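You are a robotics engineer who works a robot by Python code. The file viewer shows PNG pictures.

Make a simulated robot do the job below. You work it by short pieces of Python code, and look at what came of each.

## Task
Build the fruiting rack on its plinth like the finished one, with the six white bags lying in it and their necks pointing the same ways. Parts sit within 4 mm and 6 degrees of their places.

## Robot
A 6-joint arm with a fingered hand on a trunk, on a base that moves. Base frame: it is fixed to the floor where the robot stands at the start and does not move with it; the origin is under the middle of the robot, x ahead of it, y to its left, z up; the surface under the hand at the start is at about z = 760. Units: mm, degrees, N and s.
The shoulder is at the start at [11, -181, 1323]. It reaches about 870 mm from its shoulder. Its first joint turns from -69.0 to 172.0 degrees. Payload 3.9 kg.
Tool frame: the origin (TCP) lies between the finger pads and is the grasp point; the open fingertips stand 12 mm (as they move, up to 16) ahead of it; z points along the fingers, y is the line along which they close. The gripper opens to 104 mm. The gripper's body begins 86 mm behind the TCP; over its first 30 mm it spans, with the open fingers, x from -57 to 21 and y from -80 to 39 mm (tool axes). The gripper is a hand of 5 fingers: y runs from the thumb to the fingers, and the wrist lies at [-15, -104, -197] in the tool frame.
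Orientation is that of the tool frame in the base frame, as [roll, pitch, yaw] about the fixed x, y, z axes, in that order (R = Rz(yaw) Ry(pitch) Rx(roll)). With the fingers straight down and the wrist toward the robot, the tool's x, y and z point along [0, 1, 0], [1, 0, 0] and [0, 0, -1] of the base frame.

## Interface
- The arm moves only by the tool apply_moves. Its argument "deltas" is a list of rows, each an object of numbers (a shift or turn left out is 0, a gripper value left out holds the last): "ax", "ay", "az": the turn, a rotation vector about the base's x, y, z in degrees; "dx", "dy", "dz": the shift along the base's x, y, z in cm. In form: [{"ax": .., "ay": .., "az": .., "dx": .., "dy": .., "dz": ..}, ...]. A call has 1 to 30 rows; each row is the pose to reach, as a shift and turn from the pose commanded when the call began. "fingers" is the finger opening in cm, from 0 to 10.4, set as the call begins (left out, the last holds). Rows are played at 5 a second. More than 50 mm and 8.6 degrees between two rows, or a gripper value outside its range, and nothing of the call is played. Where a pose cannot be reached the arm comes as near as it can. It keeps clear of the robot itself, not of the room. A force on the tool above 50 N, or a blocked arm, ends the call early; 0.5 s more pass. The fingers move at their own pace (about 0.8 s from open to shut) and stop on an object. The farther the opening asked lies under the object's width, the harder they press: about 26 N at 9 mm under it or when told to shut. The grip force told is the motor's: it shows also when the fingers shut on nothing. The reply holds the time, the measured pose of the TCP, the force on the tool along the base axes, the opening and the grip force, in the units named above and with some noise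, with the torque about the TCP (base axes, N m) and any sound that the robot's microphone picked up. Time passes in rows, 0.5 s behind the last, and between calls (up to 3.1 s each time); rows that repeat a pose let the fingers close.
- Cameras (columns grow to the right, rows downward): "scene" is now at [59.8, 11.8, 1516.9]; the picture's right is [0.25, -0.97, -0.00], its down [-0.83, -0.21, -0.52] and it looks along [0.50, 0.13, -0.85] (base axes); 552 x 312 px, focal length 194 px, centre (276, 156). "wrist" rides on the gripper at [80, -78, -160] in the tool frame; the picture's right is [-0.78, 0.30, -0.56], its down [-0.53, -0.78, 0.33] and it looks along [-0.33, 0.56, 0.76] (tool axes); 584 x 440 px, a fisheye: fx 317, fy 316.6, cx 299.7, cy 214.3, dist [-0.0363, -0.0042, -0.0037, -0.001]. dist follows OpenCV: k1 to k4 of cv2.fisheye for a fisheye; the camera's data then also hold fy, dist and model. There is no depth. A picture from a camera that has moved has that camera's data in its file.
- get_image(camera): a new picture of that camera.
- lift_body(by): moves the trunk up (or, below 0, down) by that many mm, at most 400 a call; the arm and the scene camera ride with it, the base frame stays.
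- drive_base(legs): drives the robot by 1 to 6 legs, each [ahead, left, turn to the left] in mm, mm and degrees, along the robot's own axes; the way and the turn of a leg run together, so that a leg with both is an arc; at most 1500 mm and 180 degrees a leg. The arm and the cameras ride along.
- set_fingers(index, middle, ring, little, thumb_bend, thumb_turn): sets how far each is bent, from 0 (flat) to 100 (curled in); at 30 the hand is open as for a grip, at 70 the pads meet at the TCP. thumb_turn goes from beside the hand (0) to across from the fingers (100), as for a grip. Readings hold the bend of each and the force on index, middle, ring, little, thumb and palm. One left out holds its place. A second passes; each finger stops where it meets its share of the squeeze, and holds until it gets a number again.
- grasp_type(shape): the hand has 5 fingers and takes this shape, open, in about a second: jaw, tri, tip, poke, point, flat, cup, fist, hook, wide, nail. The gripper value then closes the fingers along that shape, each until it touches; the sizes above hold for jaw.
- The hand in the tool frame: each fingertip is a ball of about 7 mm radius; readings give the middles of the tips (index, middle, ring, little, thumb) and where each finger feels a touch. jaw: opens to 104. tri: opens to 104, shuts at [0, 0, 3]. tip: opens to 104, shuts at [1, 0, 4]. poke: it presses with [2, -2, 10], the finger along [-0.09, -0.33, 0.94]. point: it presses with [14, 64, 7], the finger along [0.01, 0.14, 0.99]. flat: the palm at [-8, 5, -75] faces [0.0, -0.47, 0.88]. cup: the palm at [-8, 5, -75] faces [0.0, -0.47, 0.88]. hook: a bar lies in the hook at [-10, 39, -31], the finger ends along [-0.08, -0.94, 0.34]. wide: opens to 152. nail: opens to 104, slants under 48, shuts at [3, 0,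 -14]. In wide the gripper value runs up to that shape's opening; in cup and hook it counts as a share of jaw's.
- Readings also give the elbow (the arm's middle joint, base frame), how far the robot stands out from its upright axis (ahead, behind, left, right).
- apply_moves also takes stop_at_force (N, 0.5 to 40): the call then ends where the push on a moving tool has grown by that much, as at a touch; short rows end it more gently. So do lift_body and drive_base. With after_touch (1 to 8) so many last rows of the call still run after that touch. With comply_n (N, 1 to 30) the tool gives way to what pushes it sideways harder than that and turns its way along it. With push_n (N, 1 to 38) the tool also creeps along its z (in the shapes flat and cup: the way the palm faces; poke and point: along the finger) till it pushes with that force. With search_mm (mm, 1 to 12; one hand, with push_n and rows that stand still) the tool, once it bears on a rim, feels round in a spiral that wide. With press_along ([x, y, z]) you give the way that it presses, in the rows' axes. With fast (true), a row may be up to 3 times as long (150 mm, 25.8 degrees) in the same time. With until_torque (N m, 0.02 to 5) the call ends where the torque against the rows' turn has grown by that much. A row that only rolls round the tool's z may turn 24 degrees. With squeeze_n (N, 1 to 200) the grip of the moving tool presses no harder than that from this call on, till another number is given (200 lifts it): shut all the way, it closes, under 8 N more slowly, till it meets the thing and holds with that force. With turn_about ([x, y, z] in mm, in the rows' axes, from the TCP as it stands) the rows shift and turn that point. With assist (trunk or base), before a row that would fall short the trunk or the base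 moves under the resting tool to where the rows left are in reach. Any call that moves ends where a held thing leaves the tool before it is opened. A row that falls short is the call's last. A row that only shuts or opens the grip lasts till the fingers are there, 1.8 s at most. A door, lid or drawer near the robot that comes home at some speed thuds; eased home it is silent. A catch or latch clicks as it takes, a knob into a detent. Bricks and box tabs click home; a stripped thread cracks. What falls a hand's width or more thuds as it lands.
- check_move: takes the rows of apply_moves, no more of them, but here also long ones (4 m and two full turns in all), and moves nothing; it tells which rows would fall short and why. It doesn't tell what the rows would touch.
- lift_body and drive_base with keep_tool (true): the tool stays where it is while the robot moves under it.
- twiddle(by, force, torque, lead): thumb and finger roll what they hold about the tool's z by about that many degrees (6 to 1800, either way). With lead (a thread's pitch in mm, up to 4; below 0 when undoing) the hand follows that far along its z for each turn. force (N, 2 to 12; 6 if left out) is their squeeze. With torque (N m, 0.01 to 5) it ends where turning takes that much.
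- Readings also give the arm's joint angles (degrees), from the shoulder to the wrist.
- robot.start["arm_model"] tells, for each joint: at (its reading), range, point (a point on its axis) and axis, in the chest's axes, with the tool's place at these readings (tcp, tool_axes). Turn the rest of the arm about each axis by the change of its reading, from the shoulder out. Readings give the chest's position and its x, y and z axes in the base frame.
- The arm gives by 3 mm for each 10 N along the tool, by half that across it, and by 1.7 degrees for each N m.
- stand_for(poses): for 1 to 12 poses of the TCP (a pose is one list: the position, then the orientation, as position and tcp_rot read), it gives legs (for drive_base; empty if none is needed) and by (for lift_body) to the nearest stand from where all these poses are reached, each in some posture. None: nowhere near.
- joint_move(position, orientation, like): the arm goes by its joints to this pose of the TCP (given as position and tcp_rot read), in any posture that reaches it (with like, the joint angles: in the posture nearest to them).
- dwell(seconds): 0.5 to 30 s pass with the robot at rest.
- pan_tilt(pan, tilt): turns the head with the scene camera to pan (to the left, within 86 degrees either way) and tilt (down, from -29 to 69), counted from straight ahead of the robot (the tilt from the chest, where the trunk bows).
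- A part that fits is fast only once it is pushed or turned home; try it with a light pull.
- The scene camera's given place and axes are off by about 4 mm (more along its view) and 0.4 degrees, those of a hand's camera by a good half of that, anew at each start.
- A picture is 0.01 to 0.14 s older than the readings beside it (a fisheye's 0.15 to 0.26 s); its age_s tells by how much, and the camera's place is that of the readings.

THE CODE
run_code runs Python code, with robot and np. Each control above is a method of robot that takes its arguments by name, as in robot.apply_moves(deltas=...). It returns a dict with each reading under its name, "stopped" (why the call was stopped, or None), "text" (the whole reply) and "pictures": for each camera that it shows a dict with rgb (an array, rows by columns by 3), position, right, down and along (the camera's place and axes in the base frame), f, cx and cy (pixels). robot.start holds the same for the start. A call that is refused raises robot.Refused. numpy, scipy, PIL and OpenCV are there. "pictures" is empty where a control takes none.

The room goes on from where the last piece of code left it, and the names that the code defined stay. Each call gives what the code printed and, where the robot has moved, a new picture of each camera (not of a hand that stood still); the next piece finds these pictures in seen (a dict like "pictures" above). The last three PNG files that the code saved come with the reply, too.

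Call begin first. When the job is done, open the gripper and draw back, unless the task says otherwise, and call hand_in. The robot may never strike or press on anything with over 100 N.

Request:
begin()

```text
The code runs in /workdir/runs/start0.
clock: 0.0
position: [531.4, -470.1, 938.0]
tcp_rot: [-179.9, 0.0, 90.0]
force: [-1.6, 0.1, 0.3]
torque: [0.02, -0.03, -0.01]
finger_gap: 103.7
finger_force: 0.1
shape: jaw
bend: [30.0, 30.0, 30.0, 30.0, 30.0, 97.0]
finger forces: [0.0, 0.0, 0.0, 0.0, 0.0, 0.1]
fingertips: [[5.9, 58.3, 2.5], [-10.5, 59.2, 3.8], [-27.3, 58.9, -0.5], [-43.2, 57.2, -18.2], [-0.4, -59.5, 1.8]]
joint angles: [21.2, 36.6, 0.0, 82.8, 38.0, -68.2, -4.7]
elbow: [132.5, -377.2, 1088.7]
trunk travel left (down, up): [-425.0, 32.0]
robot x, y, heading: [1.1, 0.4, -0.1]
stands out: [608.0, 284.0, 284.0, 532.0]
chest position: [-28.2, -5.0, 1321.8]
chest axes: [[1.0, 0.0, -0.0043], [0.0, 1.0, 0.0036], [0.0043, -0.0036, 1.0]]
head pan, tilt: [14.4, 58.4]
at 0 s; pictures: scene, wrist
```

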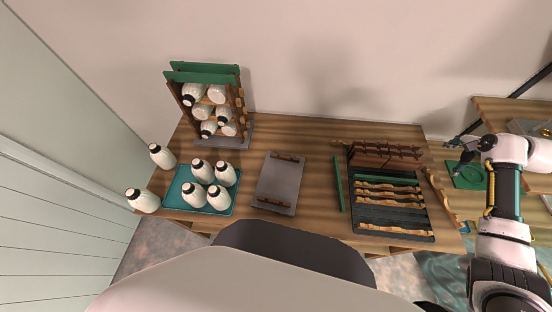

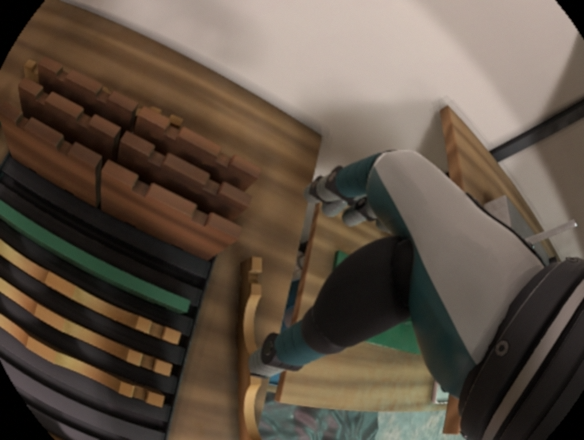

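```python
from PIL import Image
import cv2, os, json
print(robot.start.keys())
for k,v in robot.start.items():
    if k not in ('pictures','text'): print(k, v)
P=robot.start['pictures']
for c in P:
    print(c,{k:(v if k!='rgb' else v.shape) for k,v in P[c].items()})
def crop(p,box,s,name):
    im=Image.fromarray(p['rgb'] if isinstance(p,dict) else p).crop(box)
    im=im.resize((int(im.width*s),int(im.height*s)),Image.BICUBIC); im.save(name)
crop(P['scene'],(110,50,310,230),6,'a.png')
crop(P['scene'],(300,110,500,260),6,'b.png')
```

```text
dict_keys(['stopped', 'text', 'clock', 'position', 'tcp_rot', 'force', 'torque', 'finger_gap', 'finger_force', 'shape', 'bend', 'finger forces', 'fingertips', 'joint angles', 'elbow', 'trunk travel left (down, up)', 'robot x, y, heading', 'stands out', 'chest position', 'chest axes', 'head pan, tilt', 'pictures', 'arm_model'])
stopped None
clock 0.0
position [531.4, -470.1, 938.0]
tcp_rot [-179.9, 0.0, 90.0]
force [-1.6, 0.1, 0.3]
torque [0.02, -0.03, -0.01]
finger_gap 103.7
finger_force 0.1
shape jaw
bend [30.0, 30.0, 30.0, 30.0, 30.0, 97.0]
finger forces [0.0, 0.0, 0.0, 0.0, 0.0, 0.1]
fingertips [[5.9, 58.3, 2.5], [-10.5, 59.2, 3.8], [-27.3, 58.9, -0.5], [-43.2, 57.2, -18.2], [-0.4, -59.5, 1.8]]
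joint angles [21.2, 36.6, 0.0, 82.8, 38.0, -68.2, -4.7]
elbow [132.5, -377.2, 1088.7]
trunk travel left (down, up) [-425.0, 32.0]
robot x, y, heading [1.1, 0.4, -0.1]
stands out [608.0, 284.0, 284.0, 532.0]
chest position [-28.2, -5.0, 1321.8]
chest axes [[1.0, 0.0, -0.0043], [0.0, 1.0, 0.0036], [0.0043, -0.0036, 1.0]]
head pan, tilt [14.4, 58.4]
arm_model {'at': [21.22, 36.59, 0.0, 82.75, 37.95, -68.25, -4.68], 'range': [[-66.0, 170.0], [-23.0, 147.0], [0.0, 0.0], [2.0, 144.0], [-164.0, 164.0], [-115.0, 115.0], [-172.0, 172.0]], 'point': [[38.9, -106.9, 1.5], [38.9, -176.6, 1.7], [67.8, -236.0, -72.4], [163.1, -374.7, -234.4], [261.4, -399.6, -232.1], [455.5, -476.5, -180.0], [488.8, -476.7, -223.8]], 'axis': [[0.0, -1.0, 0.0036], [-0.9319, -0.0013, -0.3627], [0.0, 0.0, 0.0], [-0.2162, -0.8009, 0.5583], [0.9612, -0.0742, 0.2657], [-0.0651, -0.9969, -0.0431], [0.6052, -0.0051, -0.7961]], 'slides': [False, False, False, False, False, False, False], 'tcp': [560.8, -462.7, -376.9], 'tool_axes': [[0.0001, 1.0, -0.0063], [1.0, -0.0001, 0.0042], [0.0042, -0.0063, -1.0]]}
scene {'position': array([  59.8,   11.8, 1516.9]), 'right': array([ 0.2493, -0.9684, -0.0046]), 'down': array([-0.8267, -0.2103, -0.5218]), 'along': array([ 0.5043,  0.1338, -0.8531]), 'f': 193.8, 'cx': 276.0, 'cy': 156.0, 'age_s': 0.047, 'rgb': (312, 552, 3)}
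wrist {'position': array([ 455.2, -389. , 1098.1]), 'right': array([ 0.2962, -0.7768,  0.5558]), 'down': array([-0.7772, -0.5343, -0.3324]), 'along': array([ 0.5551, -0.3334, -0.7619]), 'f': 317.0, 'cx': 299.7, 'cy': 214.3, 'fy': 316.6, 'dist': array([-0.0363, -0.0042, -0.0037, -0.001 ]), 'model': 'fisheye', 'age_s': 0.233, 'rgb': (440, 584, 3)}
at 0 s; pictures: a.png, b.png
```

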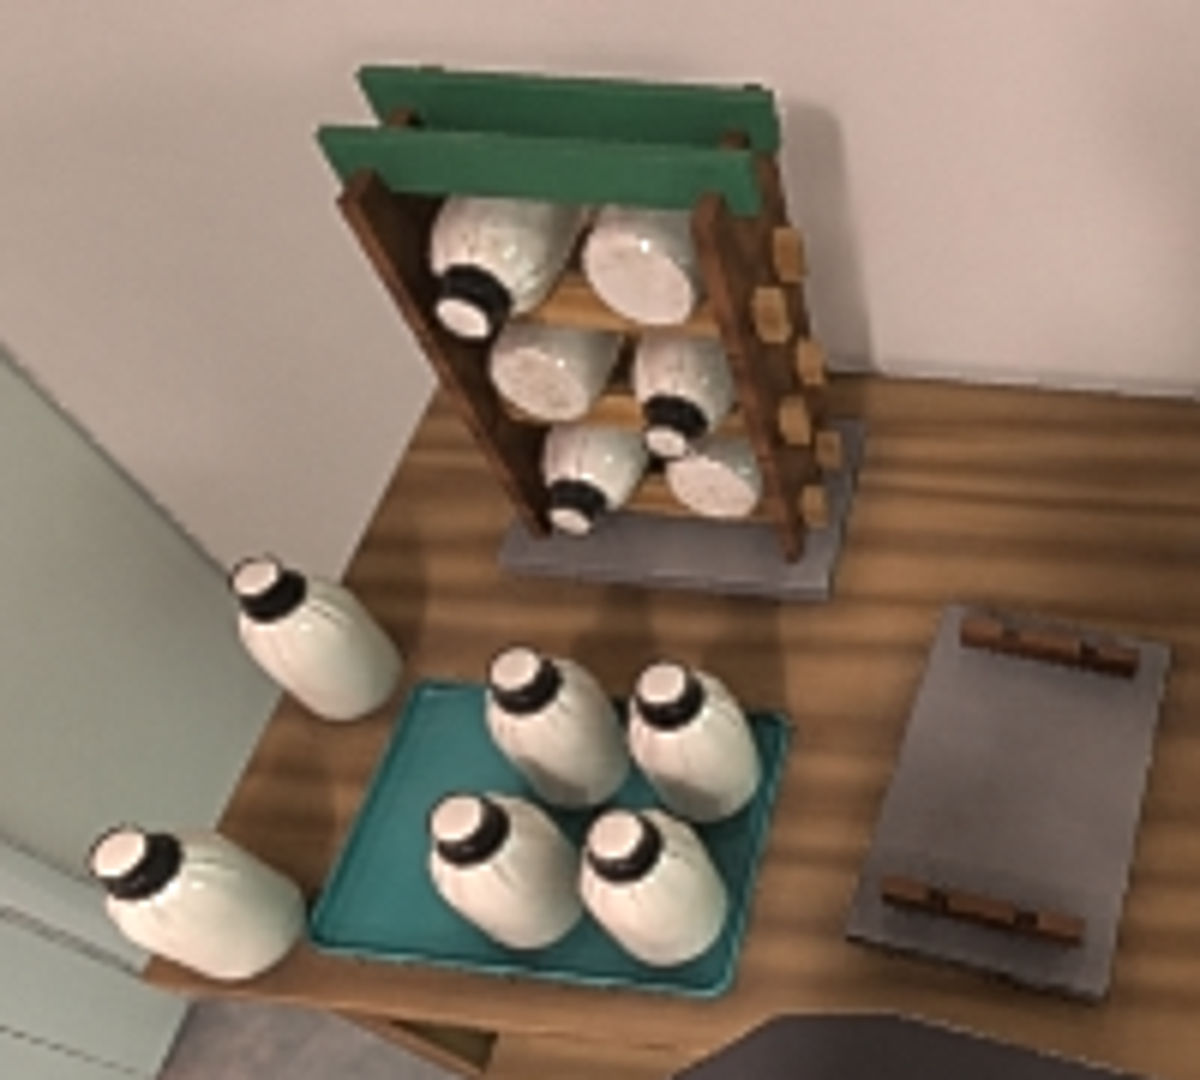

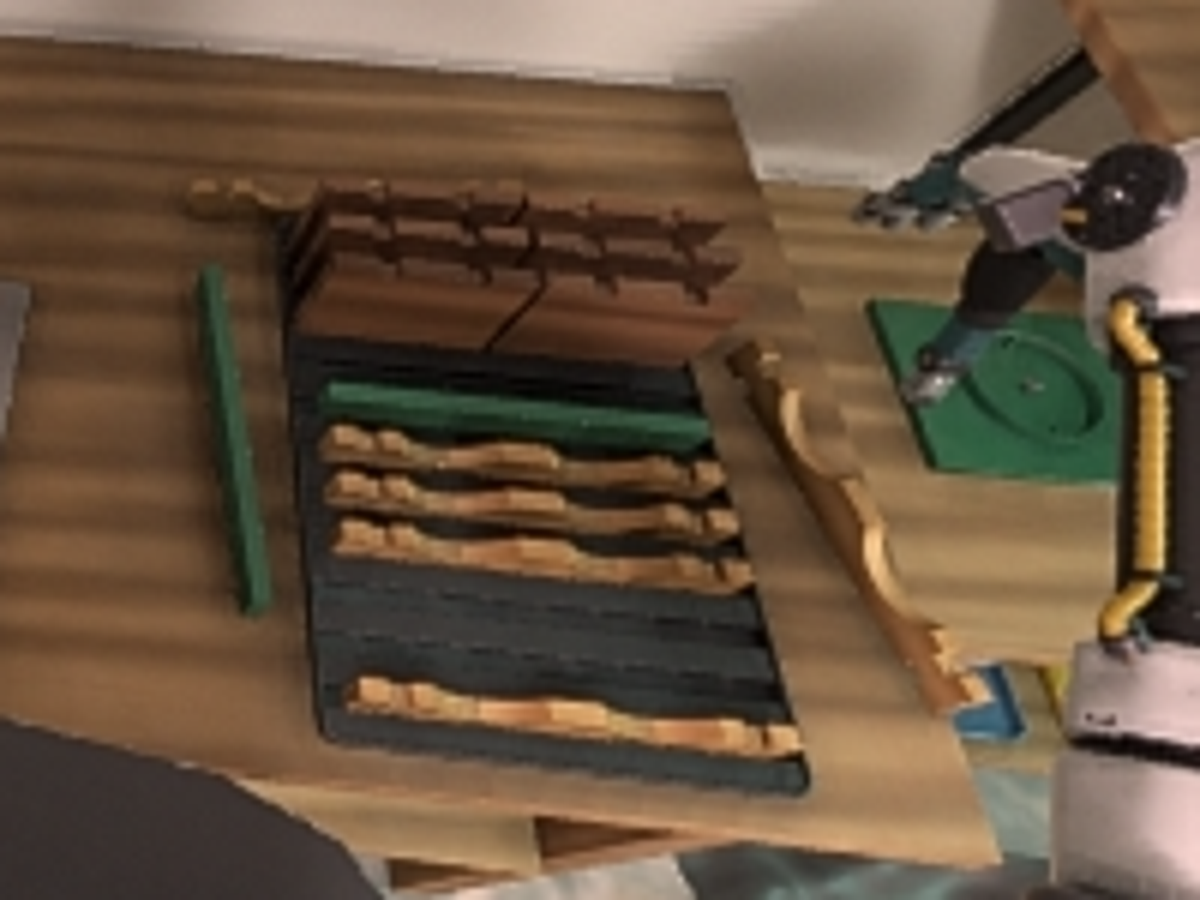

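```python
import time, pickle
from scipy.spatial.transform import Rotation as Rot
np.set_printoptions(precision=2,suppress=True,linewidth=160)
def cam_R(p):
    M=np.array([p['right'],p['down'],p['along']],float).T
    U,_,Vt=np.linalg.svd(M); return U@Vt
def rays(p,uv):
    uv=np.atleast_2d(np.array(uv,float))
    if p.get('model')=='fisheye':
        x=(uv[:,0]-p['cx'])/p['f']; y=(uv[:,1]-p['cy'])/p['fy']
        td=np.hypot(x,y); t=td.copy(); k=p['dist']
        for i in range(12):
            t2=t*t
            f=t*(1+k[0]*t2+k[1]*t2**2+k[2]*t2**3+k[3]*t2**4)-td
            df=1+3*k[0]*t2+5*k[1]*t2**2+7*k[2]*t2**3+9*k[3]*t2**4
            t=t-f/df
        s=np.sin(t)/np.maximum(td,1e-9)
        d=np.stack([x*s,y*s,np.cos(t)],1)
    else:
        d=np.stack([(uv[:,0]-p['cx'])/p['f'],(uv[:,1]-p['cy'])/p['f'],np.ones(len(uv))],1)
        d/=np.linalg.norm(d,axis=1)[:,None]
    return d@cam_R(p).T
def proj(p,X):
    X=np.atleast_2d(np.array(X,float)); c=(X-p['position'])@cam_R(p)
    if p.get('model')=='fisheye':
        r=np.hypot(c[:,0],c[:,1]); t=np.arctan2(r,c[:,2]); k=p['dist']; t2=t*t
        td=t*(1+k[0]*t2+k[1]*t2**2+k[2]*t2**3+k[3]*t2**4)
        td=np.where(t>1.45,10,td)
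        s=td/np.maximum(r,1e-9)
        return np.stack([p['cx']+p['f']*c[:,0]*s,p['cy']+p['fy']*c[:,1]*s],1)
    z=np.maximum(c[:,2],1e-3)
    return np.stack([p['cx']+p['f']*c[:,0]/z,p['cy']+p['f']*c[:,1]/z],1)
def onz(p,uv,z):
    d=rays(p,uv); t=(z-p['position'][2])/d[:,2]
    return p['position']+d*t[:,None]
def tri(obs):
    A=np.zeros((3,3));b=np.zeros(3)
    for p,uv in obs:
        d=rays(p,uv)[0]; M=np.eye(3)-np.outer(d,d); A+=M; b+=M@p['position']
    X=np.linalg.solve(A,b)
    return X,[float(np.linalg.norm(proj(p,X)[0]-uv)) for p,uv in obs]
S0=P['scene']
def A(u,v): return (110+u/6-0.5,50+v/6-0.5)
def B(u,v): return (300+u/6-0.5,110+v/6-0.5)
for n,uv in dict(t_fl=A(145,975),t_fr=B(1000,862),t_br=B(728,92),t_bl=A(440,390),pl1=A(945,605),pl2=A(1170,648),pl3=A(1108,990),pl4=A(848,935),m1=A(500,570),m2=A(830,597),m3=A(865,425),
   tr1=B(325,740),tr2=B(808,790),g1=B(210,275),g2=B(255,612),r1=B(740,355),r2=B(945,712),b1=A(345,680),b2=A(245,930)).items():
    print(n,onz(S0,uv,760)[0])
```

```text
t_fl [122.11 605.16 760.  ]
t_fr [ 285.97 -611.67  760.  ]
t_br [ 866.66 -532.98  760.  ]
t_bl [634.83 671.73 760.  ]
pl1 [526.93 178.95 760.  ]
pl2 [531.52   2.8  760.  ]
pl3 [268.03  -3.49 760.  ]
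pl4 [260.69 170.1  760.  ]
m1 [471.8  530.38 760.  ]
m2 [511.97 268.04 760.  ]
m3 [687.88 296.1  760.  ]
tr1 [ 256.88 -228.9   760.  ]
tr2 [ 299.84 -510.14  760.  ]
g1 [ 576.81 -128.24  760.  ]
g2 [ 325.5  -181.33  760.  ]
r1 [ 602.98 -509.68  760.  ]
r2 [ 368.76 -599.21  760.  ]
b1 [351.61 596.41 760.  ]
b2 [164.61 559.14 760.  ]
at 0 s; pictures: none, as the robot has not moved
```

```python
last=robot.start
def upd(r):
    global last
    if 'position' in r: last=r
    return r
def Rof(rpy): return Rot.from_euler('xyz',rpy,degrees=True).as_matrix()
def rpyof(R): return Rot.from_matrix(R).as_euler('xyz',degrees=True)
def pose(): return np.array(last['position'],float),Rof(last['tcp_rot'])
def show(r=None):
    r=r or last
    print('t',r['clock'],'pos',r['position'],'rot',r['tcp_rot'],'F',r['force'],'T',r['torque'],'gap',r['finger_gap'],'ff',r['finger_force'],r.get('finger forces'),'stop',r['stopped'])
    print('   q',r['joint angles'],'elbow',r['elbow'],'base',r['robot x, y, heading'],'trunk',r['trunk travel left (down, up)'])
SH={}
def snap(cam,name=None):
    r=robot.get_image(camera=cam); upd(r); p=r['pictures'][cam]
    if 'position' in r:
        p['tcp']=np.array(r['position']); p['rot']=np.array(r['tcp_rot'])
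    if name: SH[name]=p
    return p
def save(p,name,s=2,box=None):
    a=p['rgb'] if isinstance(p,dict) else p
    crop(a,box or (0,0,a.shape[1],a.shape[0]),s,name)
r=robot.get_image(camera='scene'); print(r.keys()); print(r['text'])
upd(robot.pan_tilt(pan=60,tilt=45)); save(snap('scene','l'),'a.png')
upd(robot.pan_tilt(pan=-60,tilt=45)); save(snap('scene','r'),'b.png')
upd(robot.pan_tilt(pan=0,tilt=30)); save(snap('scene','f'),'c.png')
show()
```

```text
dict_keys(['stopped', 'text', 'taken', 'pictures'])
taken
t 5.6 pos [531.6, -470.1, 938.0] rot [-179.9, -0.1, 90.0] F [-0.6, -0.3, 0.0] T [-0.03, 0.0, 0.01] gap 103.7 ff 0.0 [0.0, 0.0, 0.0, 0.1, 0.2, 0.0] stop None
   q [21.3, 36.6, 0.0, 82.6, 38.0, -68.3, -4.7] elbow [136.1, -380.0, 1087.6] base [1.1, 0.4, -0.1] trunk [-425.0, 32.0]
at 6 s; pictures: scene, wrist, a.png, b.png, c.png
```

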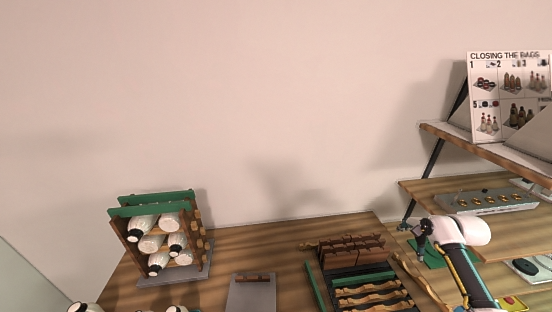

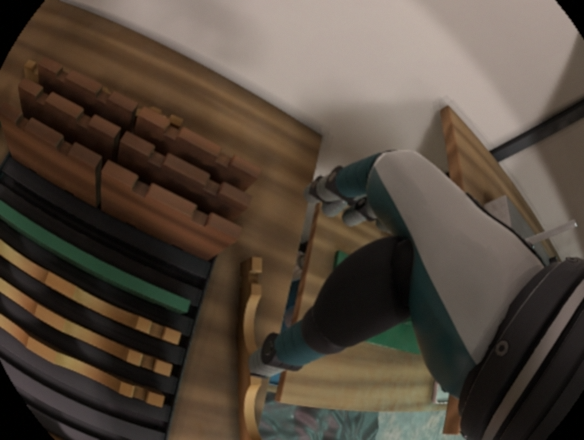

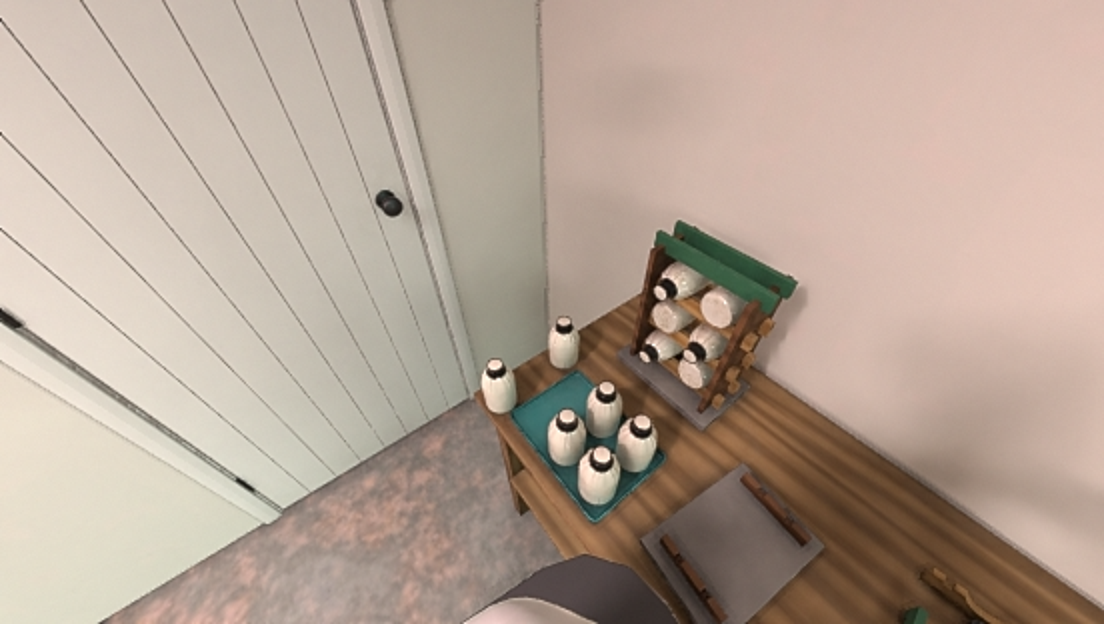

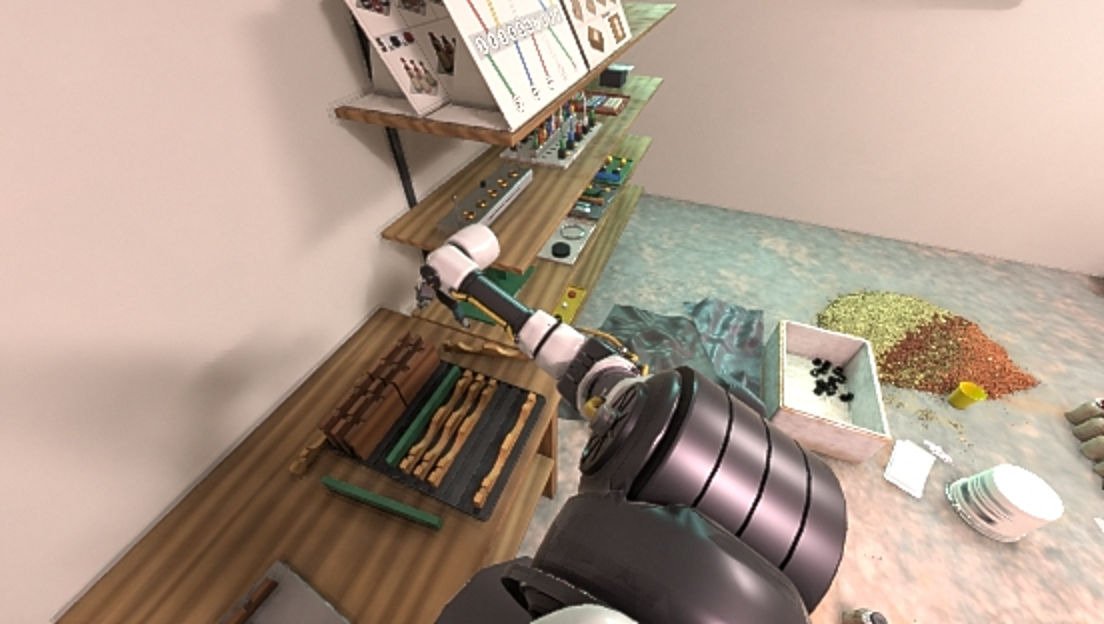

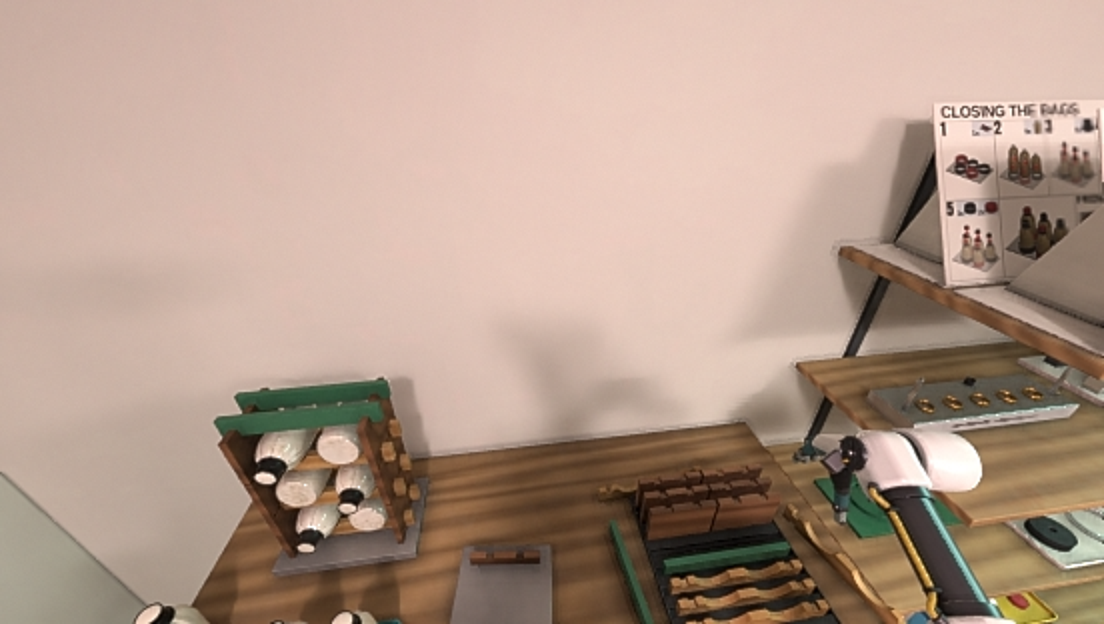

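```python
AM=robot.start['arm_model']
q0=np.array(AM['at']); PTS=np.array(AM['point']); AX=np.array(AM['axis']); RNG=np.array(AM['range'])
T0=np.array(AM['tcp']); TA=np.array(AM['tool_axes']).T
def chest(r=None):
    r=r or last
    return np.array(r['chest position']),np.array(r['chest axes']).T
def fk(q,ch=None):
    cp,cR=ch or chest()
    R=np.eye(3); t=np.zeros(3); pts=[]
    for i in range(7):
        pts.append(R@PTS[i]+t)
        if i==2: continue
        a=AX[i]/np.linalg.norm(AX[i])
        Ri=Rot.from_rotvec(a*np.radians(q[i]-q0[i])).as_matrix()
        t=t+R@(PTS[i]-Ri@PTS[i]); R=R@Ri
    return cp+cR@(R@T0+t), cR@R@TA, np.array([cp+cR@p for p in pts])
print(fk(last['joint angles']))
from scipy.optimize import least_squares
def ik(p,R,qi=None,ch=None):
    qi=np.array(last['joint angles'] if qi is None else qi,float); idx=[0,1,3,4,5,6]
    def f(x):
        q=np.zeros(7); q[idx]=x
        pp,RR,_=fk(q,ch)
        return np.r_[pp-p,np.degrees(Rot.from_matrix(RR@R.T).as_rotvec())*4]
    s=least_squares(f,np.clip(qi[idx],RNG[idx,0]+.1,RNG[idx,1]-.1),bounds=(RNG[idx,0],RNG[idx,1]))
    q=np.zeros(7); q[idx]=s.x
    return q,np.linalg.norm(s.fun)
def mkrows(way,step=30,astep=6,start=None):
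    p0,R0=start or pose(); rows=[]; pp,RR=p0,R0
    for (p,R) in way:
        p=np.array(p,float); R=RR if R is None else R
        rv=Rot.from_matrix(R@RR.T).as_rotvec()
        n=int(max(1,np.ceil(np.linalg.norm(p-pp)/step),np.ceil(np.degrees(np.linalg.norm(rv))/astep)))
        for k in range(1,n+1):
            pk=pp+(p-pp)*k/n; Rk=Rot.from_rotvec(rv*k/n).as_matrix()@RR
            a=np.degrees(Rot.from_matrix(Rk@R0.T).as_rotvec()); d=(pk-p0)/10
            rows.append(dict(dx=d[0],dy=d[1],dz=d[2],ax=a[0],ay=a[1],az=a[2]))
        pp,RR=p,R
    return [{k:float(v) for k,v in r.items()} for r in rows]
def chk(p,R=None):
    r=robot.check_move(deltas=mkrows([(p,R)],step=100,astep=20)); print(r['text'])
Rd=Rof([180,0,90])
def Rz(a): return Rot.from_euler('z',a,degrees=True).as_matrix()
def Rx(a): return Rot.from_euler('x',a,degrees=True).as_matrix()
def Ry(a): return Rot.from_euler('y',a,degrees=True).as_matrix()
chk([480,-100,1000],Rd)
r=upd(robot.apply_moves(deltas=mkrows([([520,-400,1000],Rd),([480,-60,960],Rd)]))); print(r['text'])
upd(robot.pan_tilt(pan=10,tilt=58))
```

```text
(array([ 530.91, -466.84,  940.59]), array([[ 0.,  1., -0.],
       [ 1., -0., -0.],
       [-0., -0., -1.]]), array([[  10.71, -112.01, 1322.75],
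       [  10.71, -181.71, 1322.7 ],
       [  39.39, -240.85, 1248.31],
       [ 134.21, -379.  , 1085.55],
       [ 232.48, -404.06, 1087.26],
       [ 426.74, -481.46, 1138.03],
       [ 459.79, -481.49, 1094.04]]))
would fall short: row 4 (row 4: the arm would meet the robot's body; short by 94.0 mm and 0.0 degrees; no clear posture reaches the last pose from here; it does with the base 0.0 mm ahead and 100.0 to the left; it does with the tool turned by [11.0, 11.0, 0.0] degrees about the base axes; with assist the robot looks for a place from which the rows are in reach)
fingertips at the last pose, as now bent (base frame): [[537.0, -92.0, 999.0], [538.0, -109.0, 998.0], [538.0, -126.0, 1002.0], [536.0, -141.0, 1021.0], [420.0, -98.0, 1000.0]]
clock: 9.2
position: [494.8, -189.5, 975.8]
tcp_rot: [-179.9, -0.1, 90.0]
force: [0.5, -0.2, -0.6]
torque: [-0.02, 0.0, 0.0]
finger_gap: 103.8
finger_force: 0.0
shape: jaw
bend: [30.0, 30.0, 30.0, 30.0, 30.0, 97.0]
finger forces: [0.0, 0.0, 0.0, 0.0, 0.0, 0.1]
fingertips: [[5.9, 58.3, 2.5], [-10.5, 59.2, 3.8], [-27.3, 58.9, -0.5], [-43.2, 57.2, -18.2], [-0.4, -59.5, 1.8]]
joint angles: [16.9, -9.3, 0.0, 110.7, -8.7, -90.2, -3.2]
elbow: [133.6, -131.2, 1016.5]
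out of reach, approached as far as the arm can: row 12 (row 12: the arm would meet the robot's body; short by 18.0 mm and 0.0 degrees)
joints allow a turn about the tool's z of: [0.0, -80.0]
trunk travel left (down, up): [-425.0, 32.0]
robot x, y, heading: [1.1, 0.4, -0.1]
stands out: [571.0, 284.0, 284.0, 284.0]
chest position: [-28.9, -2.0, 1322.3]
chest axes: [[1.0, 0.0, -0.0042], [0.0, 1.0, 0.0017], [0.0042, -0.0017, 1.0]]
head pan, tilt: [0.0, 30.0]
at 11 s; pictures: scene, wrist
```

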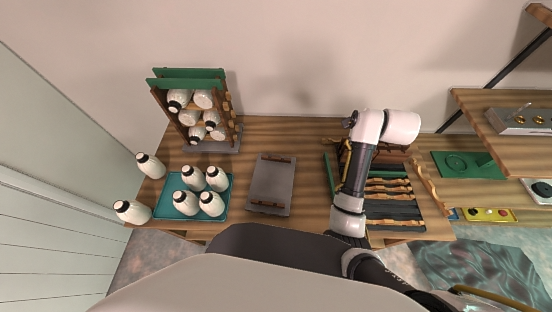

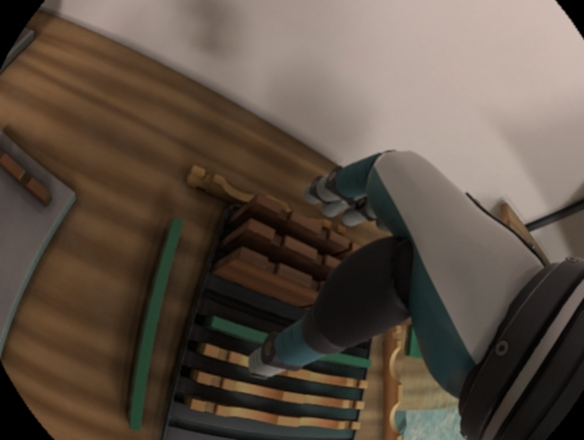

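```python
L=SH['l']; Rr=SH['r']; Ff=SH['f']
h=lambda u,v:(u/2-.25,v/2-.25)
print('left wall',onz(L,[h(472,398),h(270,522),h(105,622)],0))
print('table leg',onz(L,[h(522,512)],0), 'corner',onz(L,[h(476,393)],760))
print('right things',onz(Rr,[h(552,495),h(600,325),h(760,420),h(770,425),h(870,462),h(900,495),h(950,500),h(850,612),h(640,195)],0))
print('shelf corner',tri([(Rr,h(382,237)),(Ff,h(797,364))]))
s2=seen['scene']
print('shelf near corner', onz(s2,[(449,89),(503,175)],900),onz(s2,[(449,89),(503,175)],1000))
def rowsto(p,R): return mkrows([(p,R)],step=100,astep=20)
for yaw in (90,120,150,180,60,30,0):
    out=[]
    for x,y in ((400,-400),(500,-400),(600,-400),(400,-200),(500,-200),(600,-200),(500,0),(600,0),(500,150)):
        q,e=ik(np.array([x,y,900.]),Rof([180,0,yaw]))
        out.append('%d'%e)
    print(yaw,out, ik(np.array([550,-300,900.]),Rof([180,0,yaw]))[0])
```

```text
left wall [[  198.15  1106.09     0.  ]
 [ -635.47   984.62     0.  ]
 [-1098.95   921.22     0.  ]]
table leg [[175.78 553.35   0.  ]] corner [[130.11 598.99 760.  ]]
right things [[  305.04  -547.05     0.  ]
 [  522.7  -1438.81     0.  ]
 [ -324.22 -1275.75     0.  ]
 [ -365.91 -1272.3      0.  ]
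 [ -741.5  -1301.47     0.  ]
 [ -840.64 -1211.16    -0.  ]
 [-1003.32 -1284.53     0.  ]
 [ -687.59  -712.37     0.  ]
 [  848.81 -2881.03     0.  ]]
shelf corner (array([ 763.32, -540.4 , 1020.23]), [1.7275879911879164, 1.7626788498696393])
shelf near corner [[ 947.47 -666.55  900.  ]
 [ 497.62 -723.23  900.  ]] [[ 803.86 -557.01 1000.  ]
 [ 426.9  -604.51 1000.  ]]
90 ['0', '0', '0', '0', '0', '0', '64', '23', '152'] [ 20.22  11.62   0.    88.37  11.81 -71.44  -0.31]
120 ['0', '0', '0', '0', '0', '0', '26', '0', '112'] [ 24.58  18.81   0.    83.13  37.41 -76.16 -31.57]
150 ['0', '0', '21', '0', '0', '0', '0', '0', '74'] [ 35.34  20.58   0.    67.17  51.25 -88.16 -64.44]
180 ['0', '0', '56', '0', '0', '9', '0', '4', '45'] [  54.9    17.2     0.     33.58   46.04  -98.16 -101.75]
60 ['0', '0', '0', '0', '0', '0', '94', '46', '179'] [ 21.44   3.4    0.    84.24 -14.75 -73.11  29.91]
30 ['0', '0', '0', '2', '0', '0', '104', '50', '190'] [ 27.1   -1.83   0.    73.03 -33.58 -81.18  60.24]
0 ['0', '0', '0', '0', '0', '0', '89', '61', '188'] [ 36.84  -3.57   0.    55.87 -39.81 -93.26  90.06]
at 11 s; pictures: none, as the robot has not moved
```

```python
def base(): return np.array(last['robot x, y, heading'],float)
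def drive_to(x,y,h=None,**kw):
    b=base(); h=b[2] if h is None else h
    d=Rz(-b[2])@np.array([x-b[0],y-b[1],0])
    dh=h-b[2]
    if abs(dh)>0.5: legs=[[float(d[0]),float(d[1]),0],[0,0,float(dh)]]
    else: legs=[[float(d[0]),float(d[1]),0]]
    r=upd(robot.drive_base(legs=legs,**kw)); 
    if r['stopped']: print('DRIVE STOP',r['text'])
    return r
r=drive_to(-130,0); print(r['text'])
r=drive_to(-170,230); show()
upd(robot.pan_tilt(pan=5,tilt=50))
save(snap('scene','s1'),'a.png',2)
save(snap('wrist','w1'),'b.png',2)
```

```text
clock: 12.4
position: [365.1, -190.3, 978.2]
tcp_rot: [-179.9, -0.1, 90.0]
force: [-0.5, -0.5, -1.0]
torque: [0.02, 0.01, -0.01]
finger_gap: 103.8
finger_force: 0.1
shape: jaw
bend: [30.0, 30.0, 30.0, 30.0, 30.0, 97.0]
finger forces: [0.1, 0.0, 0.1, 0.1, 0.1, 0.0]
fingertips: [[5.9, 58.3, 2.5], [-10.5, 59.2, 3.8], [-27.3, 58.9, -0.5], [-43.2, 57.2, -18.2], [-0.4, -59.5, 1.8]]
joint angles: [16.9, -9.3, 0.0, 110.7, -8.7, -90.2, -3.2]
elbow: [2.7, -124.7, 1016.9]
trunk travel left (down, up): [-425.0, 32.0]
robot x, y, heading: [-129.2, 0.0, -0.1]
stands out: [570.0, 303.0, 284.0, 284.0]
chest position: [-159.1, -2.6, 1321.3]
chest axes: [[1.0, 0.0, -0.0038], [0.0, 1.0, 0.0017], [0.0038, -0.0017, 1.0]]
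head pan, tilt: [10.0, 58.0]
t 14.9 pos [322.0, 43.8, 976.8] rot [-179.9, -0.1, 90.0] F [-0.2, 0.7, 0.5] T [0.03, 0.01, 0.0] gap 103.8 ff 0.0 [0.0, 0.0, 0.0, 0.1, 0.0, 0.0] stop None
   q [16.9, -9.4, 0.0, 110.6, -8.8, -90.2, -3.3] elbow [-38.8, 105.1, 1020.7] base [-171.6, 228.2, -0.2] trunk [-425.0, 32.0]
at 16 s; pictures: scene, wrist, a.png, b.png
```

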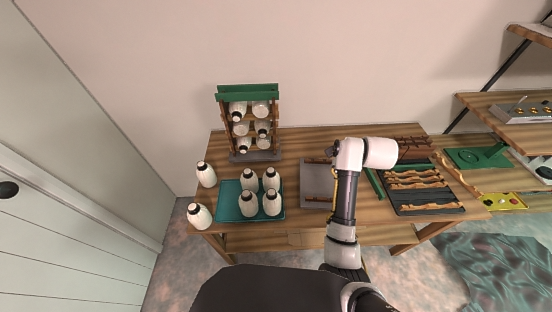

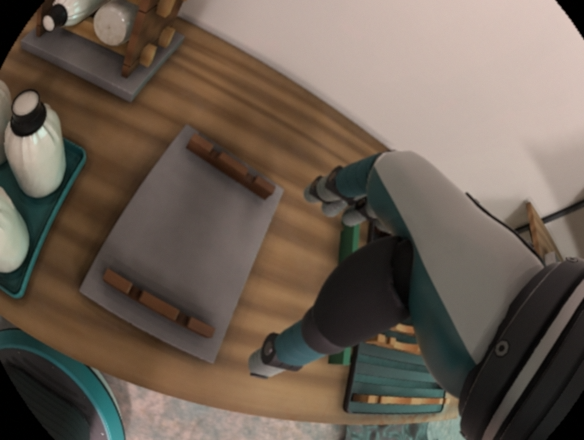

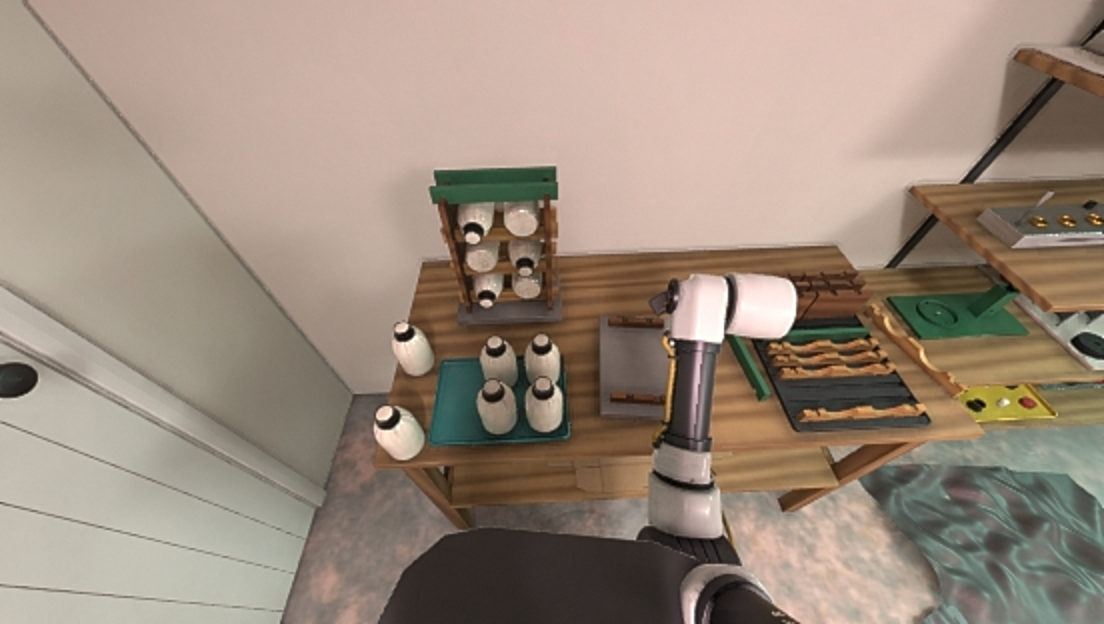

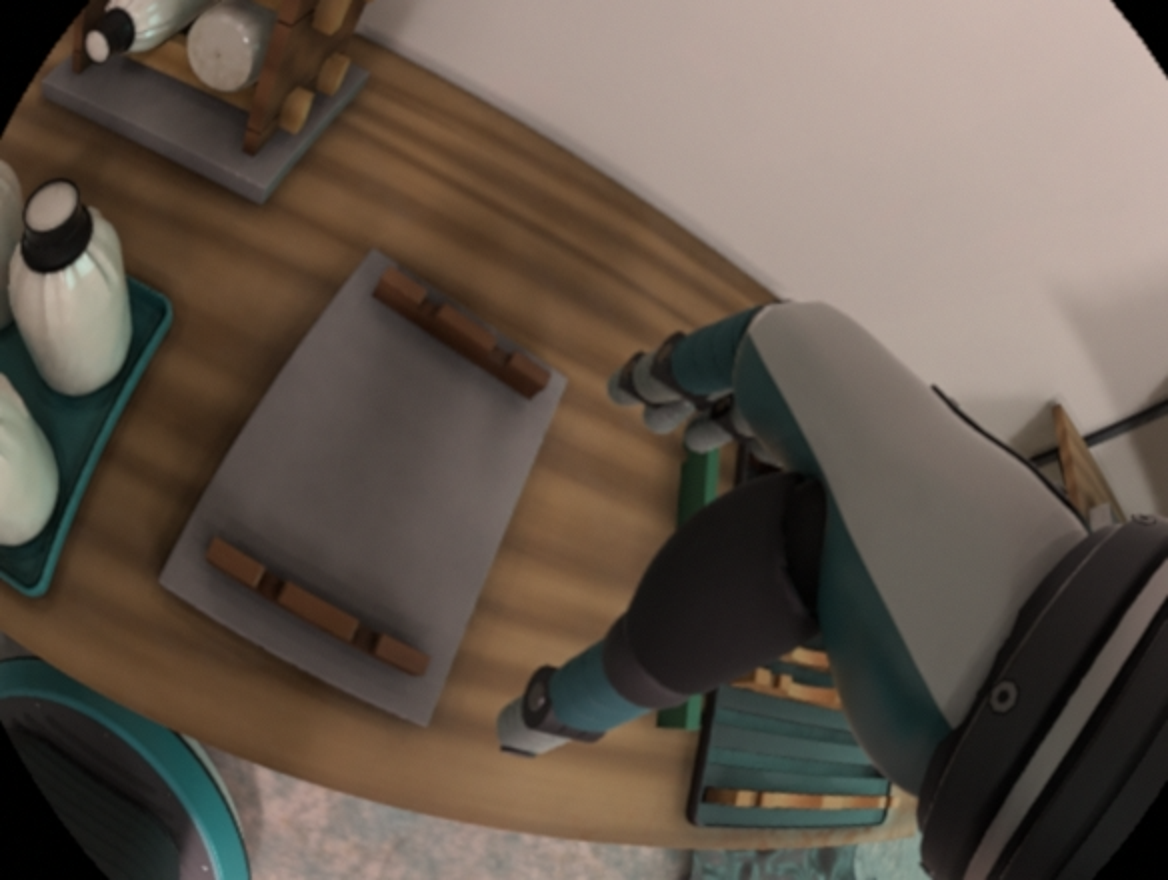

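```python
def snap(cam,name=None):
    r=robot.get_image(camera=cam); p=r['pictures'][cam]
    p['tcp']=np.array(last['position']); p['rot']=np.array(last['tcp_rot']); p['base']=base(); p['q']=np.array(last['joint angles'])
    if name: SH[name]=p
    return p
def TR(yaw=0,tilt=0,roll=0):
    return Rz(yaw)@Ry(-tilt)@Rx(roll)@Rd
class Short(Exception): pass
def move(way,step=30,astep=6,check=True,hold=0,quiet=True,**kw):
    if isinstance(way,tuple): way=[way]
    rows=mkrows(way,step,astep); rows+= [rows[-1]]*hold
    if len(rows)>30:
        if len(way)>1:
            for w in way: r=move([w],step,astep,check,hold,quiet,**kw)
            return r
        p0,R0=pose(); p,R=way[0]; R=R0 if R is None else R
        Rm=Rot.from_rotvec(Rot.from_matrix(R@R0.T).as_rotvec()/2).as_matrix()@R0
        r=move([((p0+np.array(p))/2,Rm)],step,astep,check,0,quiet,**kw)
        if r['stopped']: return r
        return move([(p,R)],step,astep,check,hold,quiet,**kw)
    if check:
        c=robot.check_move(deltas=rows)
        if 'would fall short' in c['text'] and 'none' not in c['text'].split('\n')[0][:25]:
            raise Short(c['text'].split('\n')[0])
    r=upd(robot.apply_moves(deltas=rows,**kw))
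    if r['stopped'] or 'out of reach' in r['text'] or 'sound' in r['text'] or 'heard' in r['text']:
        print('!!',[l for l in r['text'].split('\n') if not l.startswith(('bend','fingertips','chest','stands','head','trunk','elbow','joint ang','shape','robot x'))])
    elif not quiet: show()
    return r
CP=np.array([80,-78,-160.])
def lookpose(T,R,dist,uv=(190,230)):
    w=SH['w1']; Rw=Rof(w['rot']); d=Rw.T@rays(w,uv)[0]
    return np.array(T,float)-R@d*dist-R@CP
print(robot.check_move(deltas=mkrows([([350,0,960],Rd)]))['text'])
PL=np.array([390,87,780.])
for R,dist in ((TR(0),260),(TR(40),260),(TR(-35),260),(TR(20,20),260),(TR(0,-15),260),(TR(70,0),260)):
    p=lookpose(PL,R,dist+40); print(p); 
    try: chk(p,R)
    except Exception as e: print(e)
```

```text
every row is in reach
fingertips at the last pose, as now bent (base frame): [[408.0, 5.0, 957.0], [409.0, -12.0, 956.0], [409.0, -29.0, 960.0], [407.0, -44.0, 979.0], [291.0, -1.0, 958.0]]
Traceback (most recent call last):
  File "code7", line 38, in <module>
    p=lookpose(PL,R,dist+40); print(p);
  File "code7", line 33, in lookpose
    w=SH['w1']; Rw=Rof(w['rot']); d=Rw.T@rays(w,uv)[0]
                       ~^^^^^^^
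KeyError: 'rot'
at 16 s; pictures: scene, wrist
```

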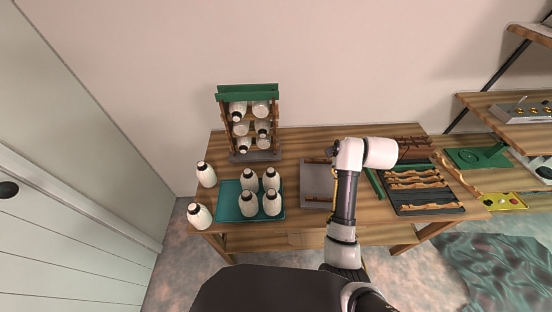

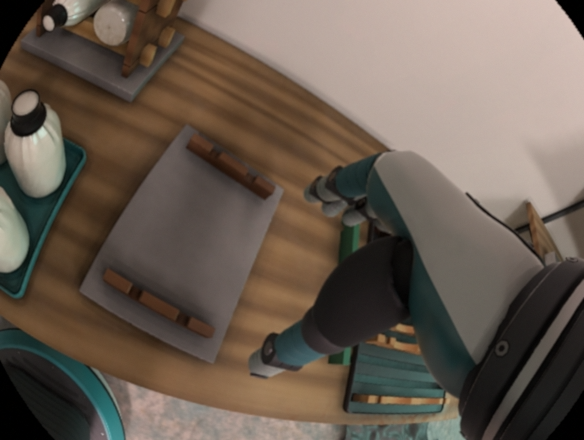

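```python
snap('wrist','w1')
r=drive_to(-150,380); show()
PL=np.array([390,87,780.])
VIEWS=[(TR(0),290),(TR(40),290),(TR(-35),290),(TR(20,20),290),(TR(0,-12),290),(TR(70,0),290)]
for R,dist in VIEWS:
    p=lookpose(PL,R,dist); q,e=ik(p,R); print(p,q,e,fk(q)[2][3]); 
    print(robot.check_move(deltas=rowsto(p,R))['text'].split('\n')[0])
```

```text
t 17.9 pos [345.0, 196.0, 977.0] rot [-179.9, 0.0, 90.0] F [-0.7, 0.1, 0.7] T [-0.04, 0.0, -0.03] gap 103.8 ff 0.1 [0.0, 0.0, 0.0, 0.0, 0.1, 0.1] stop None
   q [16.9, -9.5, 0.0, 110.7, -8.9, -90.1, -3.3] elbow [-15.1, 252.8, 1019.1] base [-148.9, 384.4, 0.1] trunk [-425.0, 32.0]
[356.78  28.82 886.93] [ 11.98  22.12   0.    93.73  21.68 -68.24   1.57] 5.164195185343972e-13 [ -48.9    79.12 1030.15]
every row is in reach
[401.95  21.08 886.93] [ 31.34  25.86   0.    67.42  50.72 -76.31 -50.59] 3.2521980507185877e-13 [  38.84   59.58 1084.76]
every row is in reach
[329.42  58.4  886.93] [  9.48   7.19   0.    97.33 -13.78 -76.16  35.48] 2.7199108913060094e-13 [ -58.32  162.27 1004.67]
every row is in reach
[346.19   9.14 869.12] [  0.32  36.83   0.    92.08  62.38 -39.02 -30.68] 2.790260190670497e-13 [-110.35    5.45 1059.6 ]
every row is in reach
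[379.73  28.82 891.5 ] [ 26.01  17.98   0.    79.29  18.4  -80.63  -3.28] 5.023341529489639e-12 [  23.2   101.68 1053.7 ]
every row is in reach
[433.31  35.88 886.93] [ 60.73  20.57   0.    19.39  47.28 -81.34 -94.97] 10.722748145611687 [ 143.78   88.05 1197.69]
would fall short: row 4 (row 4: the arm is stretched; short by 8.0 mm and 3.0 degrees; the last pose is in reach with the trunk moved by -150.0 mm; with assist the robot looks for a place from which the rows are in reach)
at 18 s; pictures: scene, wrist
```

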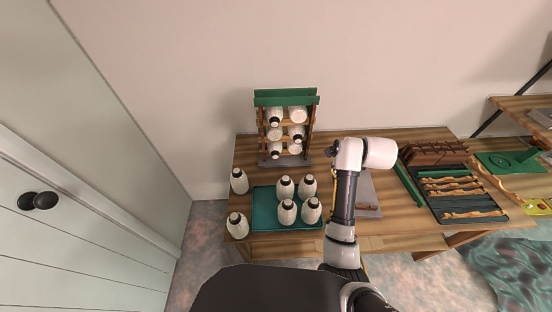

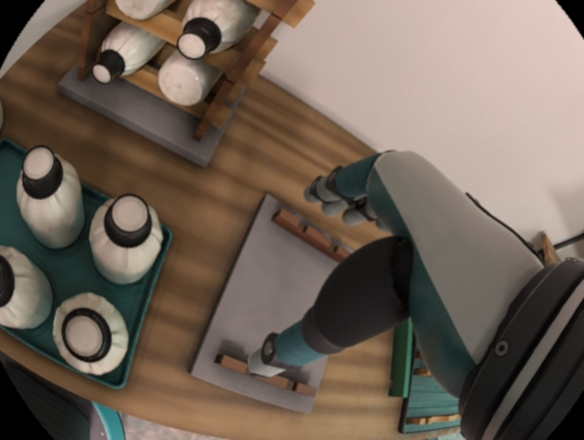

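```python
def settle(t=0.6):
    return upd(robot.dwell(seconds=t))
snap('wrist','w2')
move(([357,60,960],Rd))
for i,(R,dist) in enumerate(VIEWS[:5]):
    p=lookpose(PL,R,dist); move((p,R)); settle(); show(); snap('wrist','p%d'%i)
def grid(ps,name,cols=2,s=1.0):
    ims=[p['rgb'] if isinstance(p,dict) else p for p in ps]
    H=max(i.shape[0] for i in ims); W=max(i.shape[1] for i in ims)
    rows=(len(ims)+cols-1)//cols
    G=np.zeros((rows*H,cols*W,3),np.uint8)
    for k,im in enumerate(ims): G[(k//cols)*H:(k//cols)*H+im.shape[0],(k%cols)*W:(k%cols)*W+im.shape[1]]=im
    save(G,name,s)
grid([SH['p%d'%i] for i in range(4)],'a.png')
save(SH['p0'],'b.png',3,(0,40,400,440))
```

```text
t 20.9 pos [357.8, 28.6, 887.3] rot [179.7, 0.2, 89.9] F [0.4, -0.4, 0.0] T [-0.01, -0.01, -0.02] gap 103.8 ff 0.1 [0.1, 0.1, 0.0, 0.0, 0.1, 0.1] stop None
   q [11.5, 21.4, 0.0, 95.2, 20.2, -68.9, 1.9] elbow [-50.0, 83.4, 1026.2] base [-148.9, 384.3, 0.1] trunk [-425.0, 32.0]
t 24.0 pos [401.1, 21.1, 884.9] rot [179.6, -0.2, 130.0] F [0.2, 0.2, 0.2] T [-0.01, 0.02, -0.03] gap 103.8 ff 0.1 [0.1, 0.1, 0.1, 0.0, 0.0, 0.0] stop None
   q [30.1, 25.9, 0.0, 70.0, 50.7, -76.7, -49.2] elbow [34.8, 53.7, 1081.0] base [-148.9, 384.3, 0.1] trunk [-425.0, 32.0]
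t 27.6 pos [329.2, 58.9, 889.4] rot [-179.7, -0.3, 55.0] F [0.5, 0.2, 0.7] T [0.01, 0.01, -0.04] gap 103.8 ff 0.0 [0.1, 0.1, 0.1, 0.0, 0.0, 0.1] stop None
   q [9.5, 6.5, 0.0, 98.5, -14.3, -77.3, 35.1] elbow [-57.2, 162.7, 1003.6] base [-148.9, 384.3, 0.1] trunk [-425.0, 32.0]
t 30.8 pos [344.6, 8.2, 868.5] rot [160.0, 0.0, 109.9] F [-0.4, 0.3, 0.7] T [0.01, 0.03, -0.01] gap 103.8 ff 0.0 [0.0, 0.0, 0.1, 0.0, 0.0, 0.0] stop None
   q [-0.4, 36.5, 0.0, 93.8, 60.2, -39.2, -28.9] elbow [-115.2, 3.3, 1056.9] base [-148.9, 384.3, 0.1] trunk [-425.0, 32.0]
t 33.3 pos [381.2, 29.3, 890.2] rot [-167.8, 0.2, 90.1] F [0.0, 0.3, -0.3] T [-0.03, -0.03, 0.01] gap 103.8 ff 0.0 [0.0, 0.0, 0.0, 0.1, 0.1, 0.0] stop None
   q [25.9, 17.1, 0.0, 80.3, 17.0, -81.5, -3.2] elbow [23.7, 103.2, 1047.7] base [-148.9, 384.3, 0.1] trunk [-425.0, 32.0]
at 33 s; pictures: scene, wrist, a.png, b.png
```

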